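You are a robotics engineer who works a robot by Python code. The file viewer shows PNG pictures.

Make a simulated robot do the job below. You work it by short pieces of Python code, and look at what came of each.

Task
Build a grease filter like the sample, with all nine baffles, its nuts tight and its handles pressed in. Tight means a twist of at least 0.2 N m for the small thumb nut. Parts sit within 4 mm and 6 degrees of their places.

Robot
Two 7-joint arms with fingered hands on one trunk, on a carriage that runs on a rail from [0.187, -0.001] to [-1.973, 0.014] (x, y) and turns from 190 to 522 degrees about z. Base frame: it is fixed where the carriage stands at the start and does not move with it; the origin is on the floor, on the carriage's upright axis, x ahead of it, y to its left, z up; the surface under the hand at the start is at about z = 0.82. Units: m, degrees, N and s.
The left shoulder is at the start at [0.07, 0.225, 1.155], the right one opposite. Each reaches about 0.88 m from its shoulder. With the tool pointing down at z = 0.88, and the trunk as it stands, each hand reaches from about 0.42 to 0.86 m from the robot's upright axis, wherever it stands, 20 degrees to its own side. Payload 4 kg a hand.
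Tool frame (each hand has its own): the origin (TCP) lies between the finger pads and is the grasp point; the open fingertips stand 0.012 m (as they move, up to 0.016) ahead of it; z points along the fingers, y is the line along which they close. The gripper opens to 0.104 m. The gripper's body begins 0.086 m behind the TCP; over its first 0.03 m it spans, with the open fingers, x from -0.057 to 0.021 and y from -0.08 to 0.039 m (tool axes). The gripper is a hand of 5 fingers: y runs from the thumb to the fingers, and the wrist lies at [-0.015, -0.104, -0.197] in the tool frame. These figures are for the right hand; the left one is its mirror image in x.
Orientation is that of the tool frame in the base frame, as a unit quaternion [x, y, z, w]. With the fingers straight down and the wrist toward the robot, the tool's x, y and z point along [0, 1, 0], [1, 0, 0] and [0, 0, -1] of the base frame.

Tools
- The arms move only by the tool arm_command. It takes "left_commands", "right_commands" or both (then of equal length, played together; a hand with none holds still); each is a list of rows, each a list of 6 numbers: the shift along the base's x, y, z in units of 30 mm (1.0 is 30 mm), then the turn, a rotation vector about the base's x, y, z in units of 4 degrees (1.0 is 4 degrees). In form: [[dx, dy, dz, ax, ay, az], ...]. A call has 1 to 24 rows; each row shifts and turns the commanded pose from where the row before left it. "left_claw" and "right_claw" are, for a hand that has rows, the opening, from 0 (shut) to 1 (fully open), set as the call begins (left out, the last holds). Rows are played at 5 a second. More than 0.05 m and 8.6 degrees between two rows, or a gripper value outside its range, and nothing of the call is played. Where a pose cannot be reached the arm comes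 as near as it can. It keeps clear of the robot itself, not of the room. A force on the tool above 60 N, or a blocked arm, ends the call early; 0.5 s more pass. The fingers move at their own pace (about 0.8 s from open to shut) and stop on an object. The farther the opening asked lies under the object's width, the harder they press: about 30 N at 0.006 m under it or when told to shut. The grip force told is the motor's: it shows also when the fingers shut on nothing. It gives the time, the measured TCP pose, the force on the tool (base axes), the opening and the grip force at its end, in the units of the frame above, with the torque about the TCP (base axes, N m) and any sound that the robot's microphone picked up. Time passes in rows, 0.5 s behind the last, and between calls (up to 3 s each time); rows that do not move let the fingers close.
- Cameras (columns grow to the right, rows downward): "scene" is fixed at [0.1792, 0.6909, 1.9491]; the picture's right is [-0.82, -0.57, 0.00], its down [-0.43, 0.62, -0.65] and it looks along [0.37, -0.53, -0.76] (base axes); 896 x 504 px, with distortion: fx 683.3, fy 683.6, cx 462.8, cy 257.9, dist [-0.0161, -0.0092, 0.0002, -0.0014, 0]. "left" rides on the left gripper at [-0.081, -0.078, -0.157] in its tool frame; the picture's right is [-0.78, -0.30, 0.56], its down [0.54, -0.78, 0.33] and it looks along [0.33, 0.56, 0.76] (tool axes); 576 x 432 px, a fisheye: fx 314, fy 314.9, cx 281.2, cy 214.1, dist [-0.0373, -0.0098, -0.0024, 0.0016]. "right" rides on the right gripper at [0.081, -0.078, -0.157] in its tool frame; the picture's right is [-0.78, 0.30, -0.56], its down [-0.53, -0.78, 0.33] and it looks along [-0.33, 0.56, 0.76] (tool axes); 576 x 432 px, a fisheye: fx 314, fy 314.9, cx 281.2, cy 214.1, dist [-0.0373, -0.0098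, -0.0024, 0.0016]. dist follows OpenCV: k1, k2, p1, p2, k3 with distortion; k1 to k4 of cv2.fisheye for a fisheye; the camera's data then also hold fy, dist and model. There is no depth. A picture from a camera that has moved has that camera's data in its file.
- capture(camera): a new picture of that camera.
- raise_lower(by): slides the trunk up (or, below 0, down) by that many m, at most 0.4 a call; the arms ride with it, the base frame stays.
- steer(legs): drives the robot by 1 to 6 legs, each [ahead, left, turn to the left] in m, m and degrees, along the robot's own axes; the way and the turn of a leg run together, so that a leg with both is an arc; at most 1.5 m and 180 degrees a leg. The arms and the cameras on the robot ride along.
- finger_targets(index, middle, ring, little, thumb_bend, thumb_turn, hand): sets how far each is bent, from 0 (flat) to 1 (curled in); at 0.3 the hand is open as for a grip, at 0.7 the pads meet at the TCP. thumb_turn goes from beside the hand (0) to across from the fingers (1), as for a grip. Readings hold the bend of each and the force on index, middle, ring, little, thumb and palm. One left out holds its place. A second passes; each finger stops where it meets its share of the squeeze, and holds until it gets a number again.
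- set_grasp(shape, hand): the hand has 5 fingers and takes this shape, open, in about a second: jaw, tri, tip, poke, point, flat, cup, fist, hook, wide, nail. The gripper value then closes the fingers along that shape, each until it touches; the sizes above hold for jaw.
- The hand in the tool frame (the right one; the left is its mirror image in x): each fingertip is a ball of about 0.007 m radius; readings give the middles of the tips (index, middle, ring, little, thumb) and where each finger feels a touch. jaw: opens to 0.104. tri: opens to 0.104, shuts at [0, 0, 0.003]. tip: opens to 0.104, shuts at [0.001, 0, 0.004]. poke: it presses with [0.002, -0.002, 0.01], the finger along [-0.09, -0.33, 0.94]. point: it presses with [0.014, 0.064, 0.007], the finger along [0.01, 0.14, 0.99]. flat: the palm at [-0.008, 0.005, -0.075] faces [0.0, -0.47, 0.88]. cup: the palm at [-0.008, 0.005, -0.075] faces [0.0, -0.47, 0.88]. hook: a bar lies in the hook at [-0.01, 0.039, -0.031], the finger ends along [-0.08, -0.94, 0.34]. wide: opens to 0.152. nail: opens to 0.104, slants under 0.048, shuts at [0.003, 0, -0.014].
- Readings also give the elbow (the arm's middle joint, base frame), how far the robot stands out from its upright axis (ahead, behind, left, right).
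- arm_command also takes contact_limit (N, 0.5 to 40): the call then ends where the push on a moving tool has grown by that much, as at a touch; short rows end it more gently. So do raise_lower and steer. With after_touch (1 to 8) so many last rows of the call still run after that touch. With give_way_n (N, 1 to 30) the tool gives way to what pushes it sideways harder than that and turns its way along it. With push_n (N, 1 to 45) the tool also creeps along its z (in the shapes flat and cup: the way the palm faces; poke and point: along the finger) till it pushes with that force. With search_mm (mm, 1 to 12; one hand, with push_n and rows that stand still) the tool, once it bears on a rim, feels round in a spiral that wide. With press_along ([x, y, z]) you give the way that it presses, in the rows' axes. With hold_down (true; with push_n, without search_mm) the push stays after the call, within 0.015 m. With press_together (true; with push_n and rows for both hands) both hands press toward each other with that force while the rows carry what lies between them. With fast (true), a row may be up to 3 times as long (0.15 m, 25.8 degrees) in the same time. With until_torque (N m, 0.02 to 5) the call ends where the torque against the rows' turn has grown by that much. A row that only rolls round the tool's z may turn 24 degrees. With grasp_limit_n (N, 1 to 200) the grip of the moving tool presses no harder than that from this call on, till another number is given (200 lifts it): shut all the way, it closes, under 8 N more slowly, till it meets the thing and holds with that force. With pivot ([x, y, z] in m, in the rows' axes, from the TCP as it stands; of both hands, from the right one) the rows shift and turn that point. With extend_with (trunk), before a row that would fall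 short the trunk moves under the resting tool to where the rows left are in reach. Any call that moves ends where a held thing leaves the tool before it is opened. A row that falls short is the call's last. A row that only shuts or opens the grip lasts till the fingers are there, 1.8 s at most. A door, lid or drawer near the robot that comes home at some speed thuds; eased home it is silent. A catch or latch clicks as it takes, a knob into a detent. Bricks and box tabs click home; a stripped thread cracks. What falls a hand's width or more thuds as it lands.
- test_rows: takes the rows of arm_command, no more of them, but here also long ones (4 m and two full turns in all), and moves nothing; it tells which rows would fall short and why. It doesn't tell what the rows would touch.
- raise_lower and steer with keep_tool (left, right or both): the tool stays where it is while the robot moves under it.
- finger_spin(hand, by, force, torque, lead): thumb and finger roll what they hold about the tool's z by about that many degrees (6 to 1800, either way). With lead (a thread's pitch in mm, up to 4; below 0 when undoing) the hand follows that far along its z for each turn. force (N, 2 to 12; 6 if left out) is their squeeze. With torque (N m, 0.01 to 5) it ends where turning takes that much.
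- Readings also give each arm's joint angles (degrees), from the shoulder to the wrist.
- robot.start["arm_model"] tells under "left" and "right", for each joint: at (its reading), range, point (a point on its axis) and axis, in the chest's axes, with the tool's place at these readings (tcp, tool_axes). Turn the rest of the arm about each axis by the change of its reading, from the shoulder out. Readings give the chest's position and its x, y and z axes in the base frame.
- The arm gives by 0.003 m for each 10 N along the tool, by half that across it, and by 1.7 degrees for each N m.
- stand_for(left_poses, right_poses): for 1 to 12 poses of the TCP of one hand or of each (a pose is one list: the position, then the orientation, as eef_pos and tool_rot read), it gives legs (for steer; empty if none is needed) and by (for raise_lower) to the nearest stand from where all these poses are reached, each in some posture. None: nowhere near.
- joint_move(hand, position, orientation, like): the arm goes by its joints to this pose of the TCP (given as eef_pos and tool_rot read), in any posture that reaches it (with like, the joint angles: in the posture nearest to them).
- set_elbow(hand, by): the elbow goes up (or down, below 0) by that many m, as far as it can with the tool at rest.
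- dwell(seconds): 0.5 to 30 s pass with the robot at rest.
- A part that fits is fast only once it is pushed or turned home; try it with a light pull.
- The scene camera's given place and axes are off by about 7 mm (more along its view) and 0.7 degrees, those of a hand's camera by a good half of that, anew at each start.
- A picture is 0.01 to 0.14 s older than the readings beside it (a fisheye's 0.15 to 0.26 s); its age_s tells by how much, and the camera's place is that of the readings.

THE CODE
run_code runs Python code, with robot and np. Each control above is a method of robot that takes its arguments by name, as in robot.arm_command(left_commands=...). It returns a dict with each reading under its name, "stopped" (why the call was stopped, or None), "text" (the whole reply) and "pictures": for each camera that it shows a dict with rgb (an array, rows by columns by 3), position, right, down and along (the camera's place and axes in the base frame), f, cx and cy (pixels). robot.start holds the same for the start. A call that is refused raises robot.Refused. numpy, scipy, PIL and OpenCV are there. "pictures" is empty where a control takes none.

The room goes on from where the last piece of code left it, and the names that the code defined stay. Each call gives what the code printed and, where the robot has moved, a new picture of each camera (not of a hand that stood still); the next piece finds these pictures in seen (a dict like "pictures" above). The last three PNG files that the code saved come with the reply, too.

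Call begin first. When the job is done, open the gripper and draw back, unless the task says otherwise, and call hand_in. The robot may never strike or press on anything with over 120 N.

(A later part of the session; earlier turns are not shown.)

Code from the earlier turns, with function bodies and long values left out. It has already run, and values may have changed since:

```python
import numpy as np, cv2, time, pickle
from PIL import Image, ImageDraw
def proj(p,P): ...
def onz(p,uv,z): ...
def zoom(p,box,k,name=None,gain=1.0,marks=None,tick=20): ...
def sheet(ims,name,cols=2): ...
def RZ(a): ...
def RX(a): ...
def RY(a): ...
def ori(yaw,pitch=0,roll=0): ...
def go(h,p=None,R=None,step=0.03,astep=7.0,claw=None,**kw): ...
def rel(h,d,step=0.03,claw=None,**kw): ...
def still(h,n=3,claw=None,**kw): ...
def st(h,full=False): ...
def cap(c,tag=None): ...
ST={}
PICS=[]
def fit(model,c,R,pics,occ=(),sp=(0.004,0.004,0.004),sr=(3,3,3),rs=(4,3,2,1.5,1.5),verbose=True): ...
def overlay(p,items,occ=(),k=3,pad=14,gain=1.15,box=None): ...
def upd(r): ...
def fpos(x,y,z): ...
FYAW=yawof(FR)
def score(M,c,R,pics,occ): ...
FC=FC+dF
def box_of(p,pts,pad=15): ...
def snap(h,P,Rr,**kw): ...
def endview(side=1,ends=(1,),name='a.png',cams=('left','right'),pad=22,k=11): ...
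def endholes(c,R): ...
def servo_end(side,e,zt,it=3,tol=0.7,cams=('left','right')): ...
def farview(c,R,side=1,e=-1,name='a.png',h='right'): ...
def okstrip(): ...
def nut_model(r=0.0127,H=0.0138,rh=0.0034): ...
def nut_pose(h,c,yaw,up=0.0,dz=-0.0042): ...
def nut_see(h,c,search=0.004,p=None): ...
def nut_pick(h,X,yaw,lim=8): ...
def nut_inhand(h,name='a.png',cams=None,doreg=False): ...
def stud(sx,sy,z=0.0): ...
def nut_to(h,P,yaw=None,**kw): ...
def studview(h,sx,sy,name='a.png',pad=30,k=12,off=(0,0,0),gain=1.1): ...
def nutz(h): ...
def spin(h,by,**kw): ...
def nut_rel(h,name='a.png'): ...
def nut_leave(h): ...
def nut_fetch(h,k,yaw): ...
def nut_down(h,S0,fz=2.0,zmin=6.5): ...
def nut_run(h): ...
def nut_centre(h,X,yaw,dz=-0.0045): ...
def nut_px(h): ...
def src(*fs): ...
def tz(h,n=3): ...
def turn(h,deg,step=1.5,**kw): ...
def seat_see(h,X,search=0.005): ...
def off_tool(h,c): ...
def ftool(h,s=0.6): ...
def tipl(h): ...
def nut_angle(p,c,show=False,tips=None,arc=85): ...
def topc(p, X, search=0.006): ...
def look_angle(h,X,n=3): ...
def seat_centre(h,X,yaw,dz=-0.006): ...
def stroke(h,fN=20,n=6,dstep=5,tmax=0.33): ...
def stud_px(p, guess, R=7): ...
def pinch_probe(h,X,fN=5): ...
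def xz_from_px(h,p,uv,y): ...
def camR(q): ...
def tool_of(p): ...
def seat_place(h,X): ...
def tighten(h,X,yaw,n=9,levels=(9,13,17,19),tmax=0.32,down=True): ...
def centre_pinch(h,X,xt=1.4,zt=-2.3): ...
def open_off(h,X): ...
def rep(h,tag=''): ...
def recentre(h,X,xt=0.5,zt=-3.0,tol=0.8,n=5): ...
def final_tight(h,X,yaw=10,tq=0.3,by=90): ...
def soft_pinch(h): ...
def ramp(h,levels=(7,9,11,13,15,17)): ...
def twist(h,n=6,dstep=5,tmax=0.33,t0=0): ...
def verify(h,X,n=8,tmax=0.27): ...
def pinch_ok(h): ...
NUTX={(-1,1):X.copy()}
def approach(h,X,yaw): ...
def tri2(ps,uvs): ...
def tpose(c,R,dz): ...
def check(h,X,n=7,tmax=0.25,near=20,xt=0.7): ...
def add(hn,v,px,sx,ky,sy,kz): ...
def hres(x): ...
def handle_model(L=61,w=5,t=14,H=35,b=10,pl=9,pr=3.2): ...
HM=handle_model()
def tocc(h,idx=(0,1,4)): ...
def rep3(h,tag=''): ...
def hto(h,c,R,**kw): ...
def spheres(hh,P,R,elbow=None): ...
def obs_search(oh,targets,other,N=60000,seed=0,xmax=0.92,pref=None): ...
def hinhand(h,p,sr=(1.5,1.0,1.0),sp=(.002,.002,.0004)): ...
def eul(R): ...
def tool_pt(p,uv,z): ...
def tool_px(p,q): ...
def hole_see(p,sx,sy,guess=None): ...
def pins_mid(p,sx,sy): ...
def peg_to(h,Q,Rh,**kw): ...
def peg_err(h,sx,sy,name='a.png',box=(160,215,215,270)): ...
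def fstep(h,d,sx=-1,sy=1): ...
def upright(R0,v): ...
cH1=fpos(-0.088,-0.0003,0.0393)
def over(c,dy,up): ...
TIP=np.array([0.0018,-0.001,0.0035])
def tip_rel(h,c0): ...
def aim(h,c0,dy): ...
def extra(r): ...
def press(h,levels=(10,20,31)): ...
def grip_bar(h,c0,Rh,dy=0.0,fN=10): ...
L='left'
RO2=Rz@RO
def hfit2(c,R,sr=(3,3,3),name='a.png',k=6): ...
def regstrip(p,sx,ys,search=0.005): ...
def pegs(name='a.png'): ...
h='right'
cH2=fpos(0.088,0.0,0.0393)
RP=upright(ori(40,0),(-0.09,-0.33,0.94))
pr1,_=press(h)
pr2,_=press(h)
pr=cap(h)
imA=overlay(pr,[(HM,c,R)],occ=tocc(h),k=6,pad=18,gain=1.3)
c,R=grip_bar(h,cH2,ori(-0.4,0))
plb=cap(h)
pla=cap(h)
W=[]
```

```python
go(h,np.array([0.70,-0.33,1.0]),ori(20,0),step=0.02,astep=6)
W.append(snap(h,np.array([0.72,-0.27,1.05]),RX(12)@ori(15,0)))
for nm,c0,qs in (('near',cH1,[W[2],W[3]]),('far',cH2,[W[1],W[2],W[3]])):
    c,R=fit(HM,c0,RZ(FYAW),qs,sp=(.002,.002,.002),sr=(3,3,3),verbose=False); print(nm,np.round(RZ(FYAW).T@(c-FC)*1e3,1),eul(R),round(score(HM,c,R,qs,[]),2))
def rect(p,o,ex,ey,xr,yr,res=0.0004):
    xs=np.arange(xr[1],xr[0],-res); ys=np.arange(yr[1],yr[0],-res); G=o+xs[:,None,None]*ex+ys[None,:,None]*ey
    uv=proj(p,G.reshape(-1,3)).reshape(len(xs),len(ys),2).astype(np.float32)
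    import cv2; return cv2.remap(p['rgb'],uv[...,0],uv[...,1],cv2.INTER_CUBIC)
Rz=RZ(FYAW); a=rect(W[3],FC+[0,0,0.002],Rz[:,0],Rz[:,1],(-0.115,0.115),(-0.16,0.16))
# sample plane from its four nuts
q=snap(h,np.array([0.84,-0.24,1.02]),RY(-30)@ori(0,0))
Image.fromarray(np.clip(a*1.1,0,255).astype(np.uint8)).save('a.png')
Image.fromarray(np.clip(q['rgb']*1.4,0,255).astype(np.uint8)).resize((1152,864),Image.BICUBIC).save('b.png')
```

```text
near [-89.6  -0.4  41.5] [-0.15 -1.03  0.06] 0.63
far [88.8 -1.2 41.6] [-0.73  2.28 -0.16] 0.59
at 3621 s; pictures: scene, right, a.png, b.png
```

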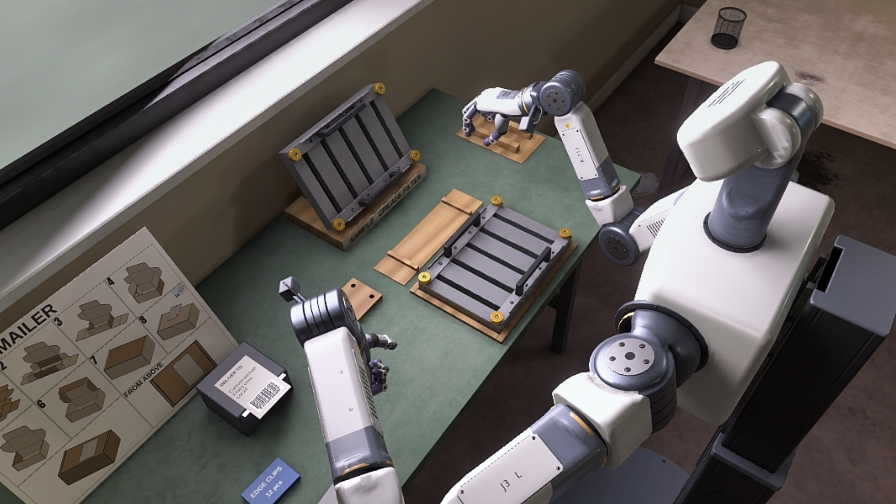

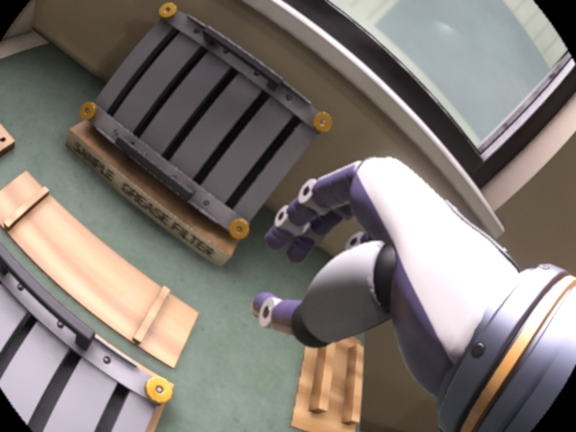

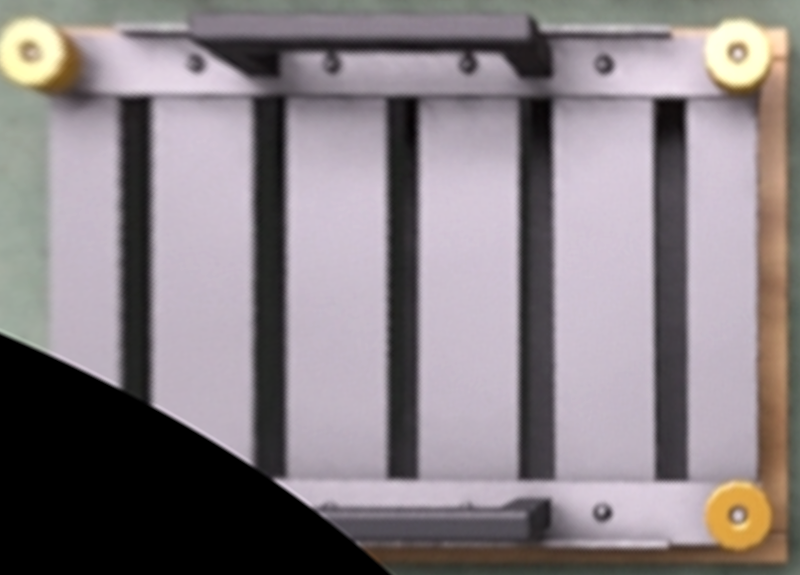

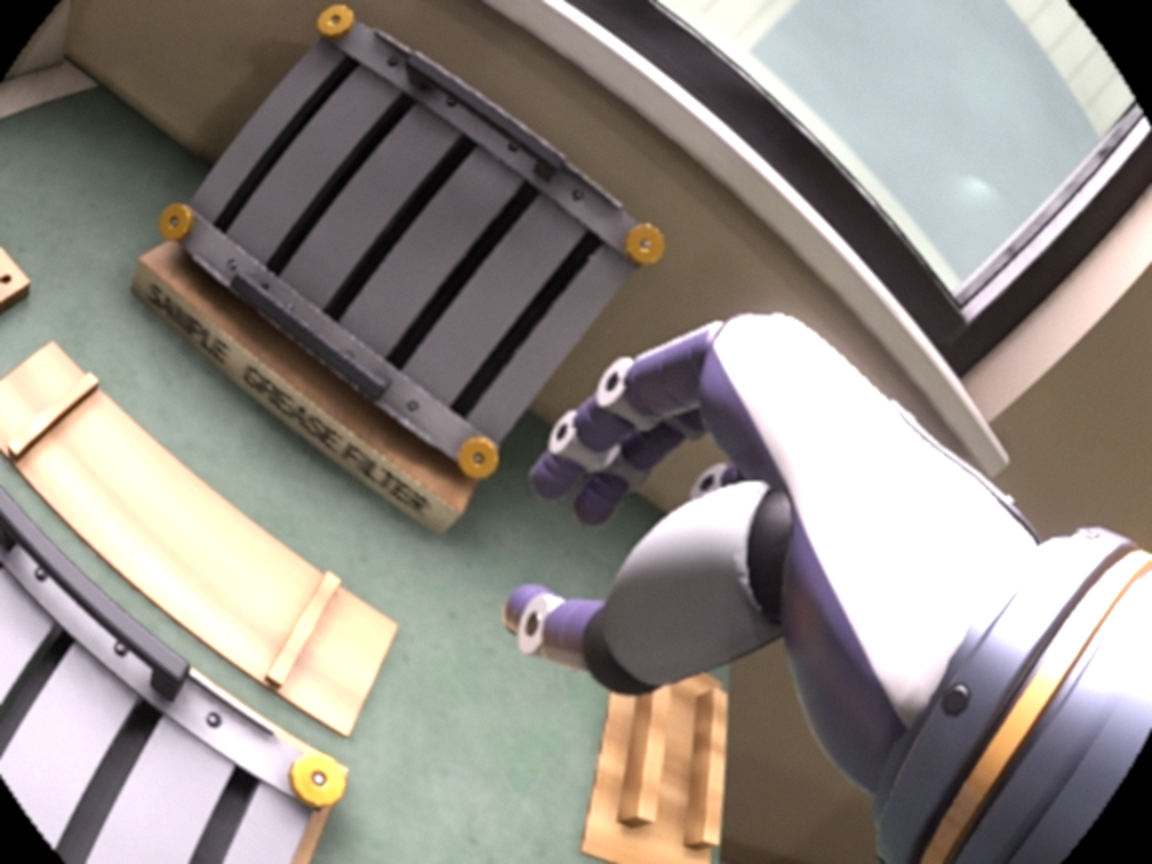

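```python
st(h,True); st(L,True)
last={(-1,1):14.8,(-1,-1):5.2,(1,1):21.0,(1,-1):16.3}
for k in last:
    Xn=NUTX[k]; out=[]
    for q in PICS[-110:]:
        if q['cam']=='scene': continue
        dd=np.linalg.norm(np.array(q['position'])-Xn); v=(np.array(q['position'])-Xn)/dd
        if dd>0.27 or v[2]<0.7: continue
        uv=proj(q,Xn)
        if not(45<uv[0]<530 and 30<uv[1]<400): continue
        if (q['cam']=='right' and uv[0]>240 and uv[1]>140) or (q['cam']=='left' and uv[0]<330 and uv[1]>140): continue
        try:
            u2=stud_px(q,uv,R=6); a=nut_angle(q,onz(q,u2,Xn[2]))
            if a and a[1]>0.06 and a[1]<0.2: out.append((q['id'],float(a[0])))
        except Exception as e: pass
    print(k,last[k],out[-8:])
for k in last:
    qs=[W[2],W[3]] ; print(k,[np.round(RZ(FYAW).T@(x-FC)*1e3,1) for x in [tri2(qs,[stud_px(q,proj(q,NUTX[k]),R=4) for q in qs])[0]]] if k in ((-1,-1),(1,-1)) else '')
sheet([zoom(W[1],box_of(W[1],[fpos(0.088,-0.054,0.015)],pad=45),8,gain=1.5),zoom(W[2],box_of(W[2],[fpos(-0.088,-0.054,0.015)],pad=45),8,gain=1.5)],'a.png',2)
```

```text
right pos [ 0.7958 -0.2555  1.0235] ypr [ 6.2 19.9  2.1] F [0.8, 0.2, -0.5] T [0.0, -0.01, 0.01] w 0.0276 gf 0.1 ff [0.0, 0.0, 0.1, 0.1, 0.0, 0.0]
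   j [29.1, 6.1, 8.5, 114.5, -163.7, 88.3, 172.6] elbow [0.4318, -0.264, 0.9257] chest [0.1805, -0.0004, 1.2107] 
   tips [[0.0099, 0.0211, 0.0039], [-0.0091, 0.0217, 0.0038], [-0.0247, -0.0076, -0.0554], [-0.0361, -0.0095, -0.0616], [0.0002, -0.0221, 0.0033]] [0.6, 0.6, 0.95, 0.96, 0.6, 1.0]
left pos [0.6192 0.2805 1.02  ] ypr [ 79.7 -51.9  -0.2] F [0.7, -1.0, -0.2] T [0.01, 0.01, 0.02] w 0.0267 gf 0.1 ff [0.0, 0.0, 0.0, 0.0, 0.0, 0.1]
   j [74.0, 74.8, -69.1, 112.7, 101.5, -89.7, 117.6] elbow [0.3539, 0.5485, 1.1872] chest [0.1805, -0.0004, 1.2107] 
   tips [[-0.0091, 0.0208, 0.0043], [0.0081, 0.0208, 0.0043], [0.0251, -0.0071, -0.0554], [0.0364, -0.0079, -0.0617], [0.0013, -0.0216, 0.0033]] [0.59, 0.59, 0.95, 0.96, 0.6, 1.0]
(-1, 1) 14.8 [(878, 14.1), (879, 13.7)]
(-1, -1) 5.2 []
(1, 1) 21.0 [(860, 20.3), (865, 20.6), (870, 20.9), (875, 21.0), (877, 20.0), (880, 20.5), (881, 20.5)]
(1, -1) 16.3 [(920, 13.4), (922, 13.7), (924, 13.1), (926, 13.1), (928, 14.0), (930, 13.4), (932, 13.4), (934, 13.2)]
(-1, 1) 
(-1, -1) [array([ -87.9, -135.5,   19.9])]
(1, 1) 
Traceback (most recent call last):
  File "code375", line 18, in <module>
    qs=[W[2],W[3]] ; print(k,[np.round(RZ(FYAW).T@(x-FC)*1e3,1) for x in [tri2(qs,[stud_px(q,proj(q,NUTX[k]),R=4) for q in qs])[0]]] if k in ((-1,-1),(1,-1)) else '')
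                                                                          ~~~~^^^^^^^^^^^^^^^^^^^^^^^^^^^^^^^^^^^^^^^^^^^^^^^^^
  File "code318", line 5, in tri2
    o=np.array(p_['position']); d=onz(p_,uv,0.5)-o; d/=np.linalg.norm(d); M=np.eye(3)-np.outer(d,d); A+=M; b+=M@o; L.append((o,M))
                                  ~~~^^^^^^^^^^^
ValueError: cannot reshape array of size 1 into shape (2)
at 3621 s; pictures: none, as the robot has not moved
```

```python
sheet([zoom(W[1],box_of(W[1],[fpos(0.088,-0.054,0.015)],pad=45),8,gain=1.5),zoom(W[2],box_of(W[2],[fpos(-0.088,-0.054,0.015)],pad=45),8,gain=1.5)],'a.png',2)
r=upd(robot.raise_lower(by=0.10)); print(r['stopped'])
r=upd(robot.steer(legs=[[-0.18,0,0]])); print(r['stopped'],ST['robot x, y, heading'])
r=upd(robot.arm_command(left_commands=[[0]*6]*5,right_commands=[[0]*6]*5,left_claw=1.0,right_claw=1.0)); print(r['stopped'])
st(h,True); st(L,True)
q=cap('scene'); zoom(q,(260,60,620,360),4,name='b.png',gain=1.2);
```

```text
None
None [-0.0013, -0.0006, 0.3]
None
right pos [ 0.6156 -0.2538  1.1241] ypr [ 6.5 20.   2.1] F [0.1, 0.6, -0.1] T [-0.03, -0.02, 0.0] w 0.1027 gf 0.1 ff [0.1, 0.0, 0.0, 0.0, 0.1, 0.0]
   j [29.2, 6.1, 8.6, 114.6, -163.8, 88.5, 172.4] elbow [0.2541, -0.2616, 1.0253] chest [-0.0, -0.0, 1.3105] 
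   tips [[0.0086, 0.0569, 0.0037], [-0.0095, 0.0592, 0.0042], [-0.0247, -0.0076, -0.0554], [-0.0361, -0.0095, -0.0616], [0.0005, -0.0594, 0.0029]] [0.31, 0.3, 0.95, 0.96, 0.3, 0.97]
left pos [0.4375 0.2822 1.1215] ypr [ 80.1 -51.9  -0.1] F [0.1, 0.2, 0.6] T [0.01, 0.03, -0.01] w 0.1034 gf 0.1 ff [0.0, 0.1, 0.0, 0.0, 0.0, 0.0]
   j [72.9, 74.7, -67.7, 112.7, 101.3, -90.1, 117.7] elbow [0.1728, 0.5506, 1.289] chest [-0.0, -0.0, 1.3105] 
   tips [[-0.0089, 0.0596, 0.0034], [0.0081, 0.0595, 0.0044], [0.0251, -0.0071, -0.0554], [0.0364, -0.0079, -0.0617], [0.0004, -0.0589, 0.0013]] [0.3, 0.3, 0.95, 0.96, 0.3, 0.97]
at 3627 s; pictures: scene, right, left, a.png, b.png
```

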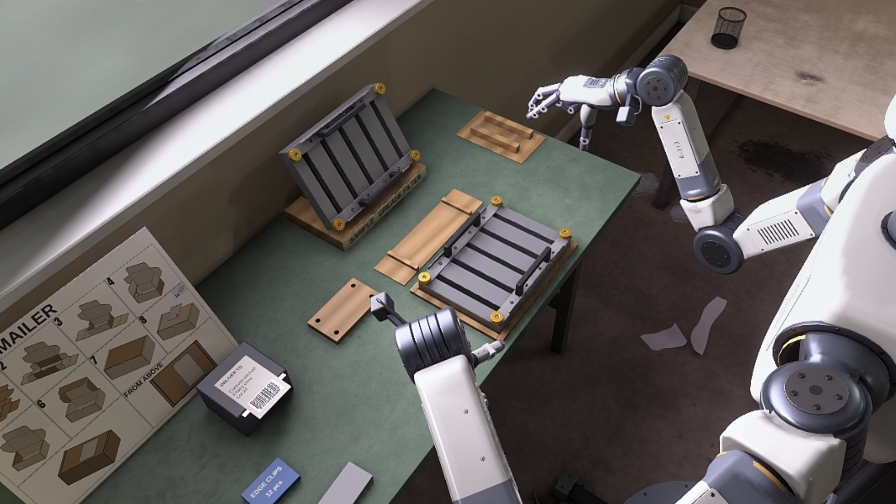

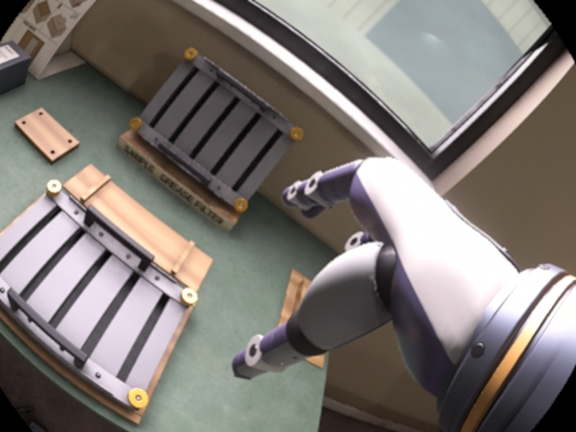

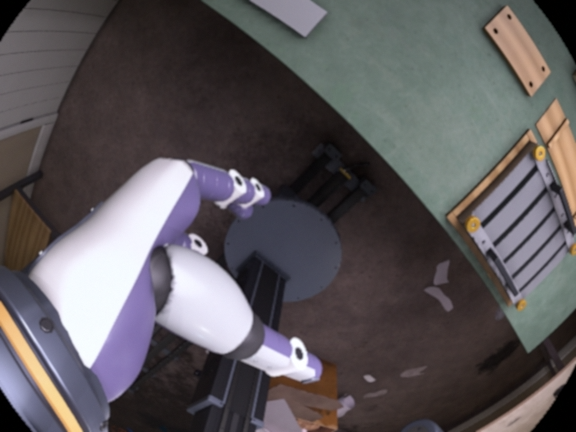

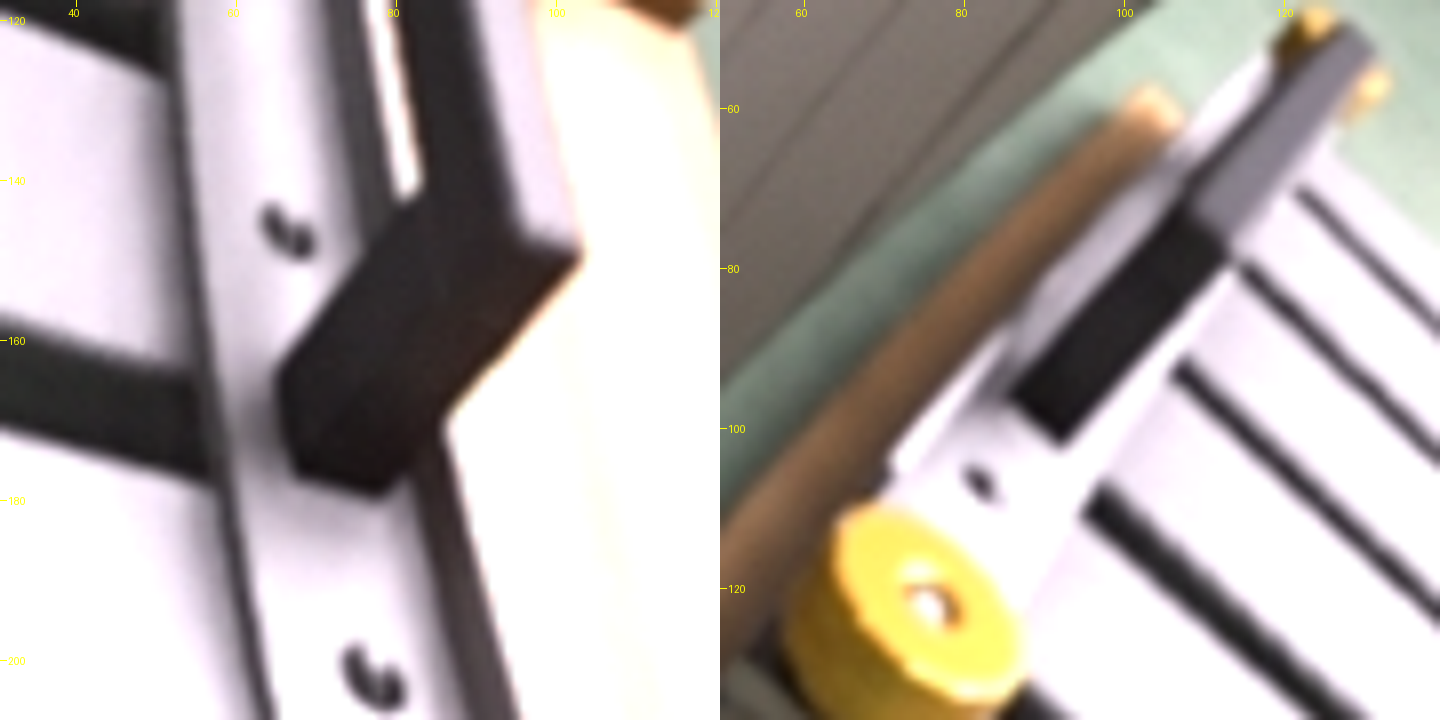

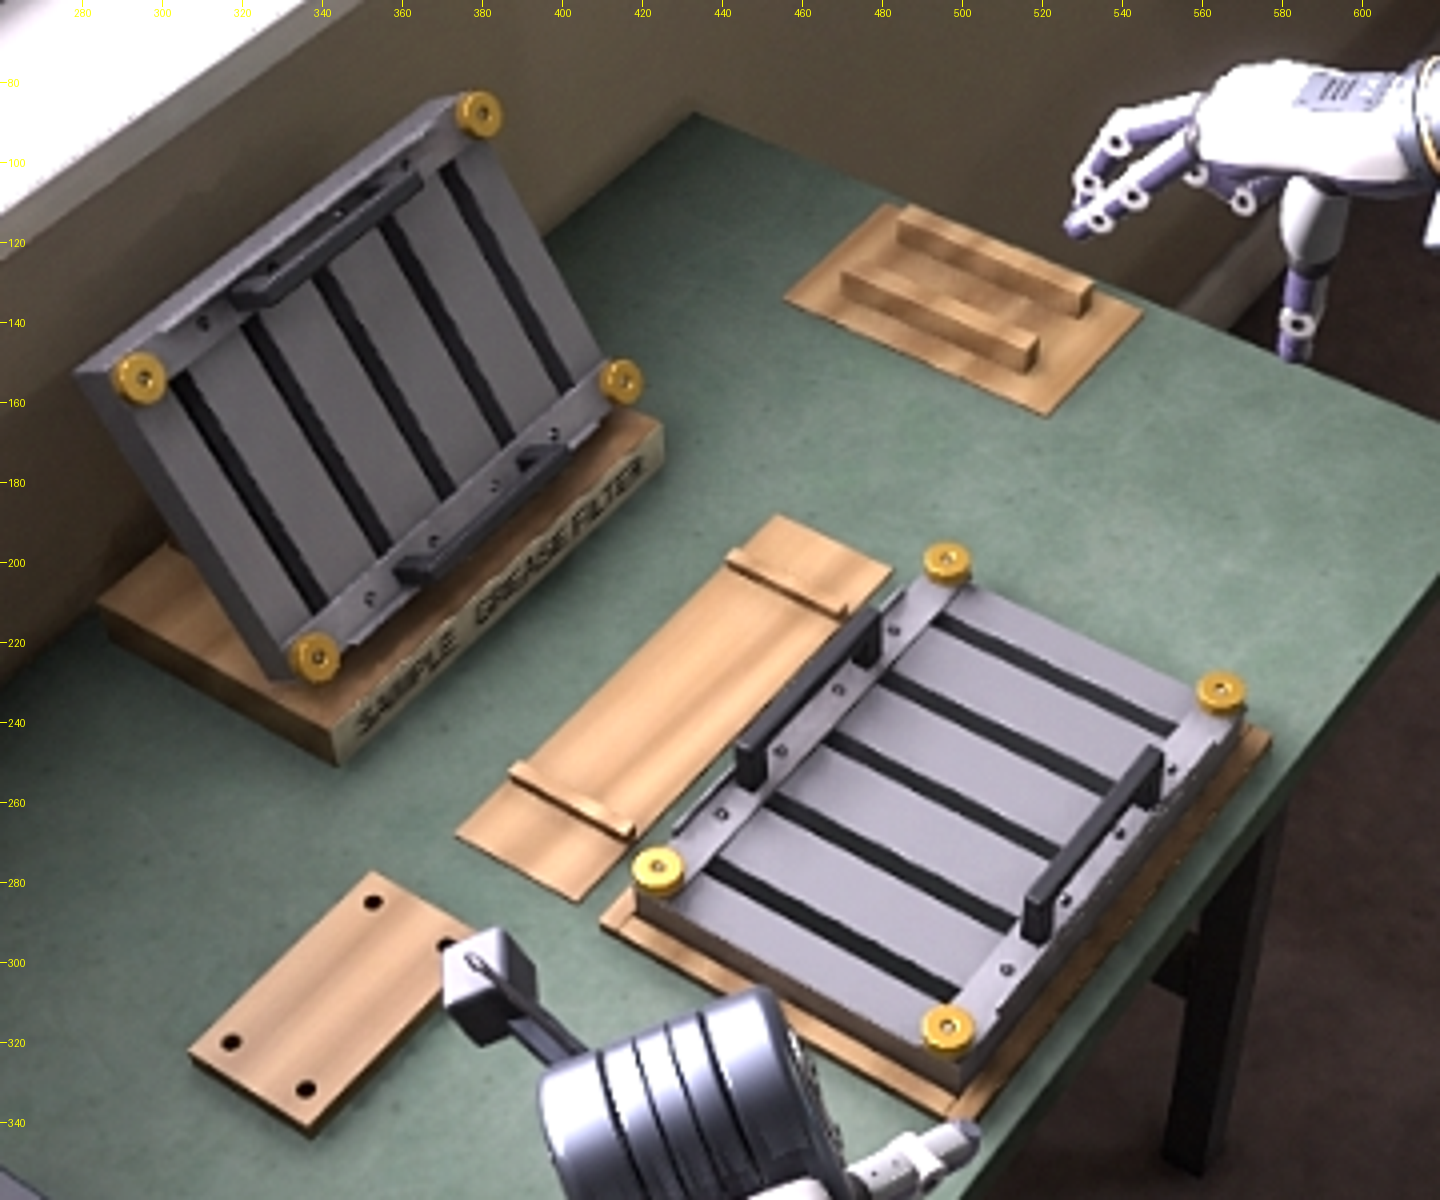

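Request:
hand_in()

```text
Handed in.
```

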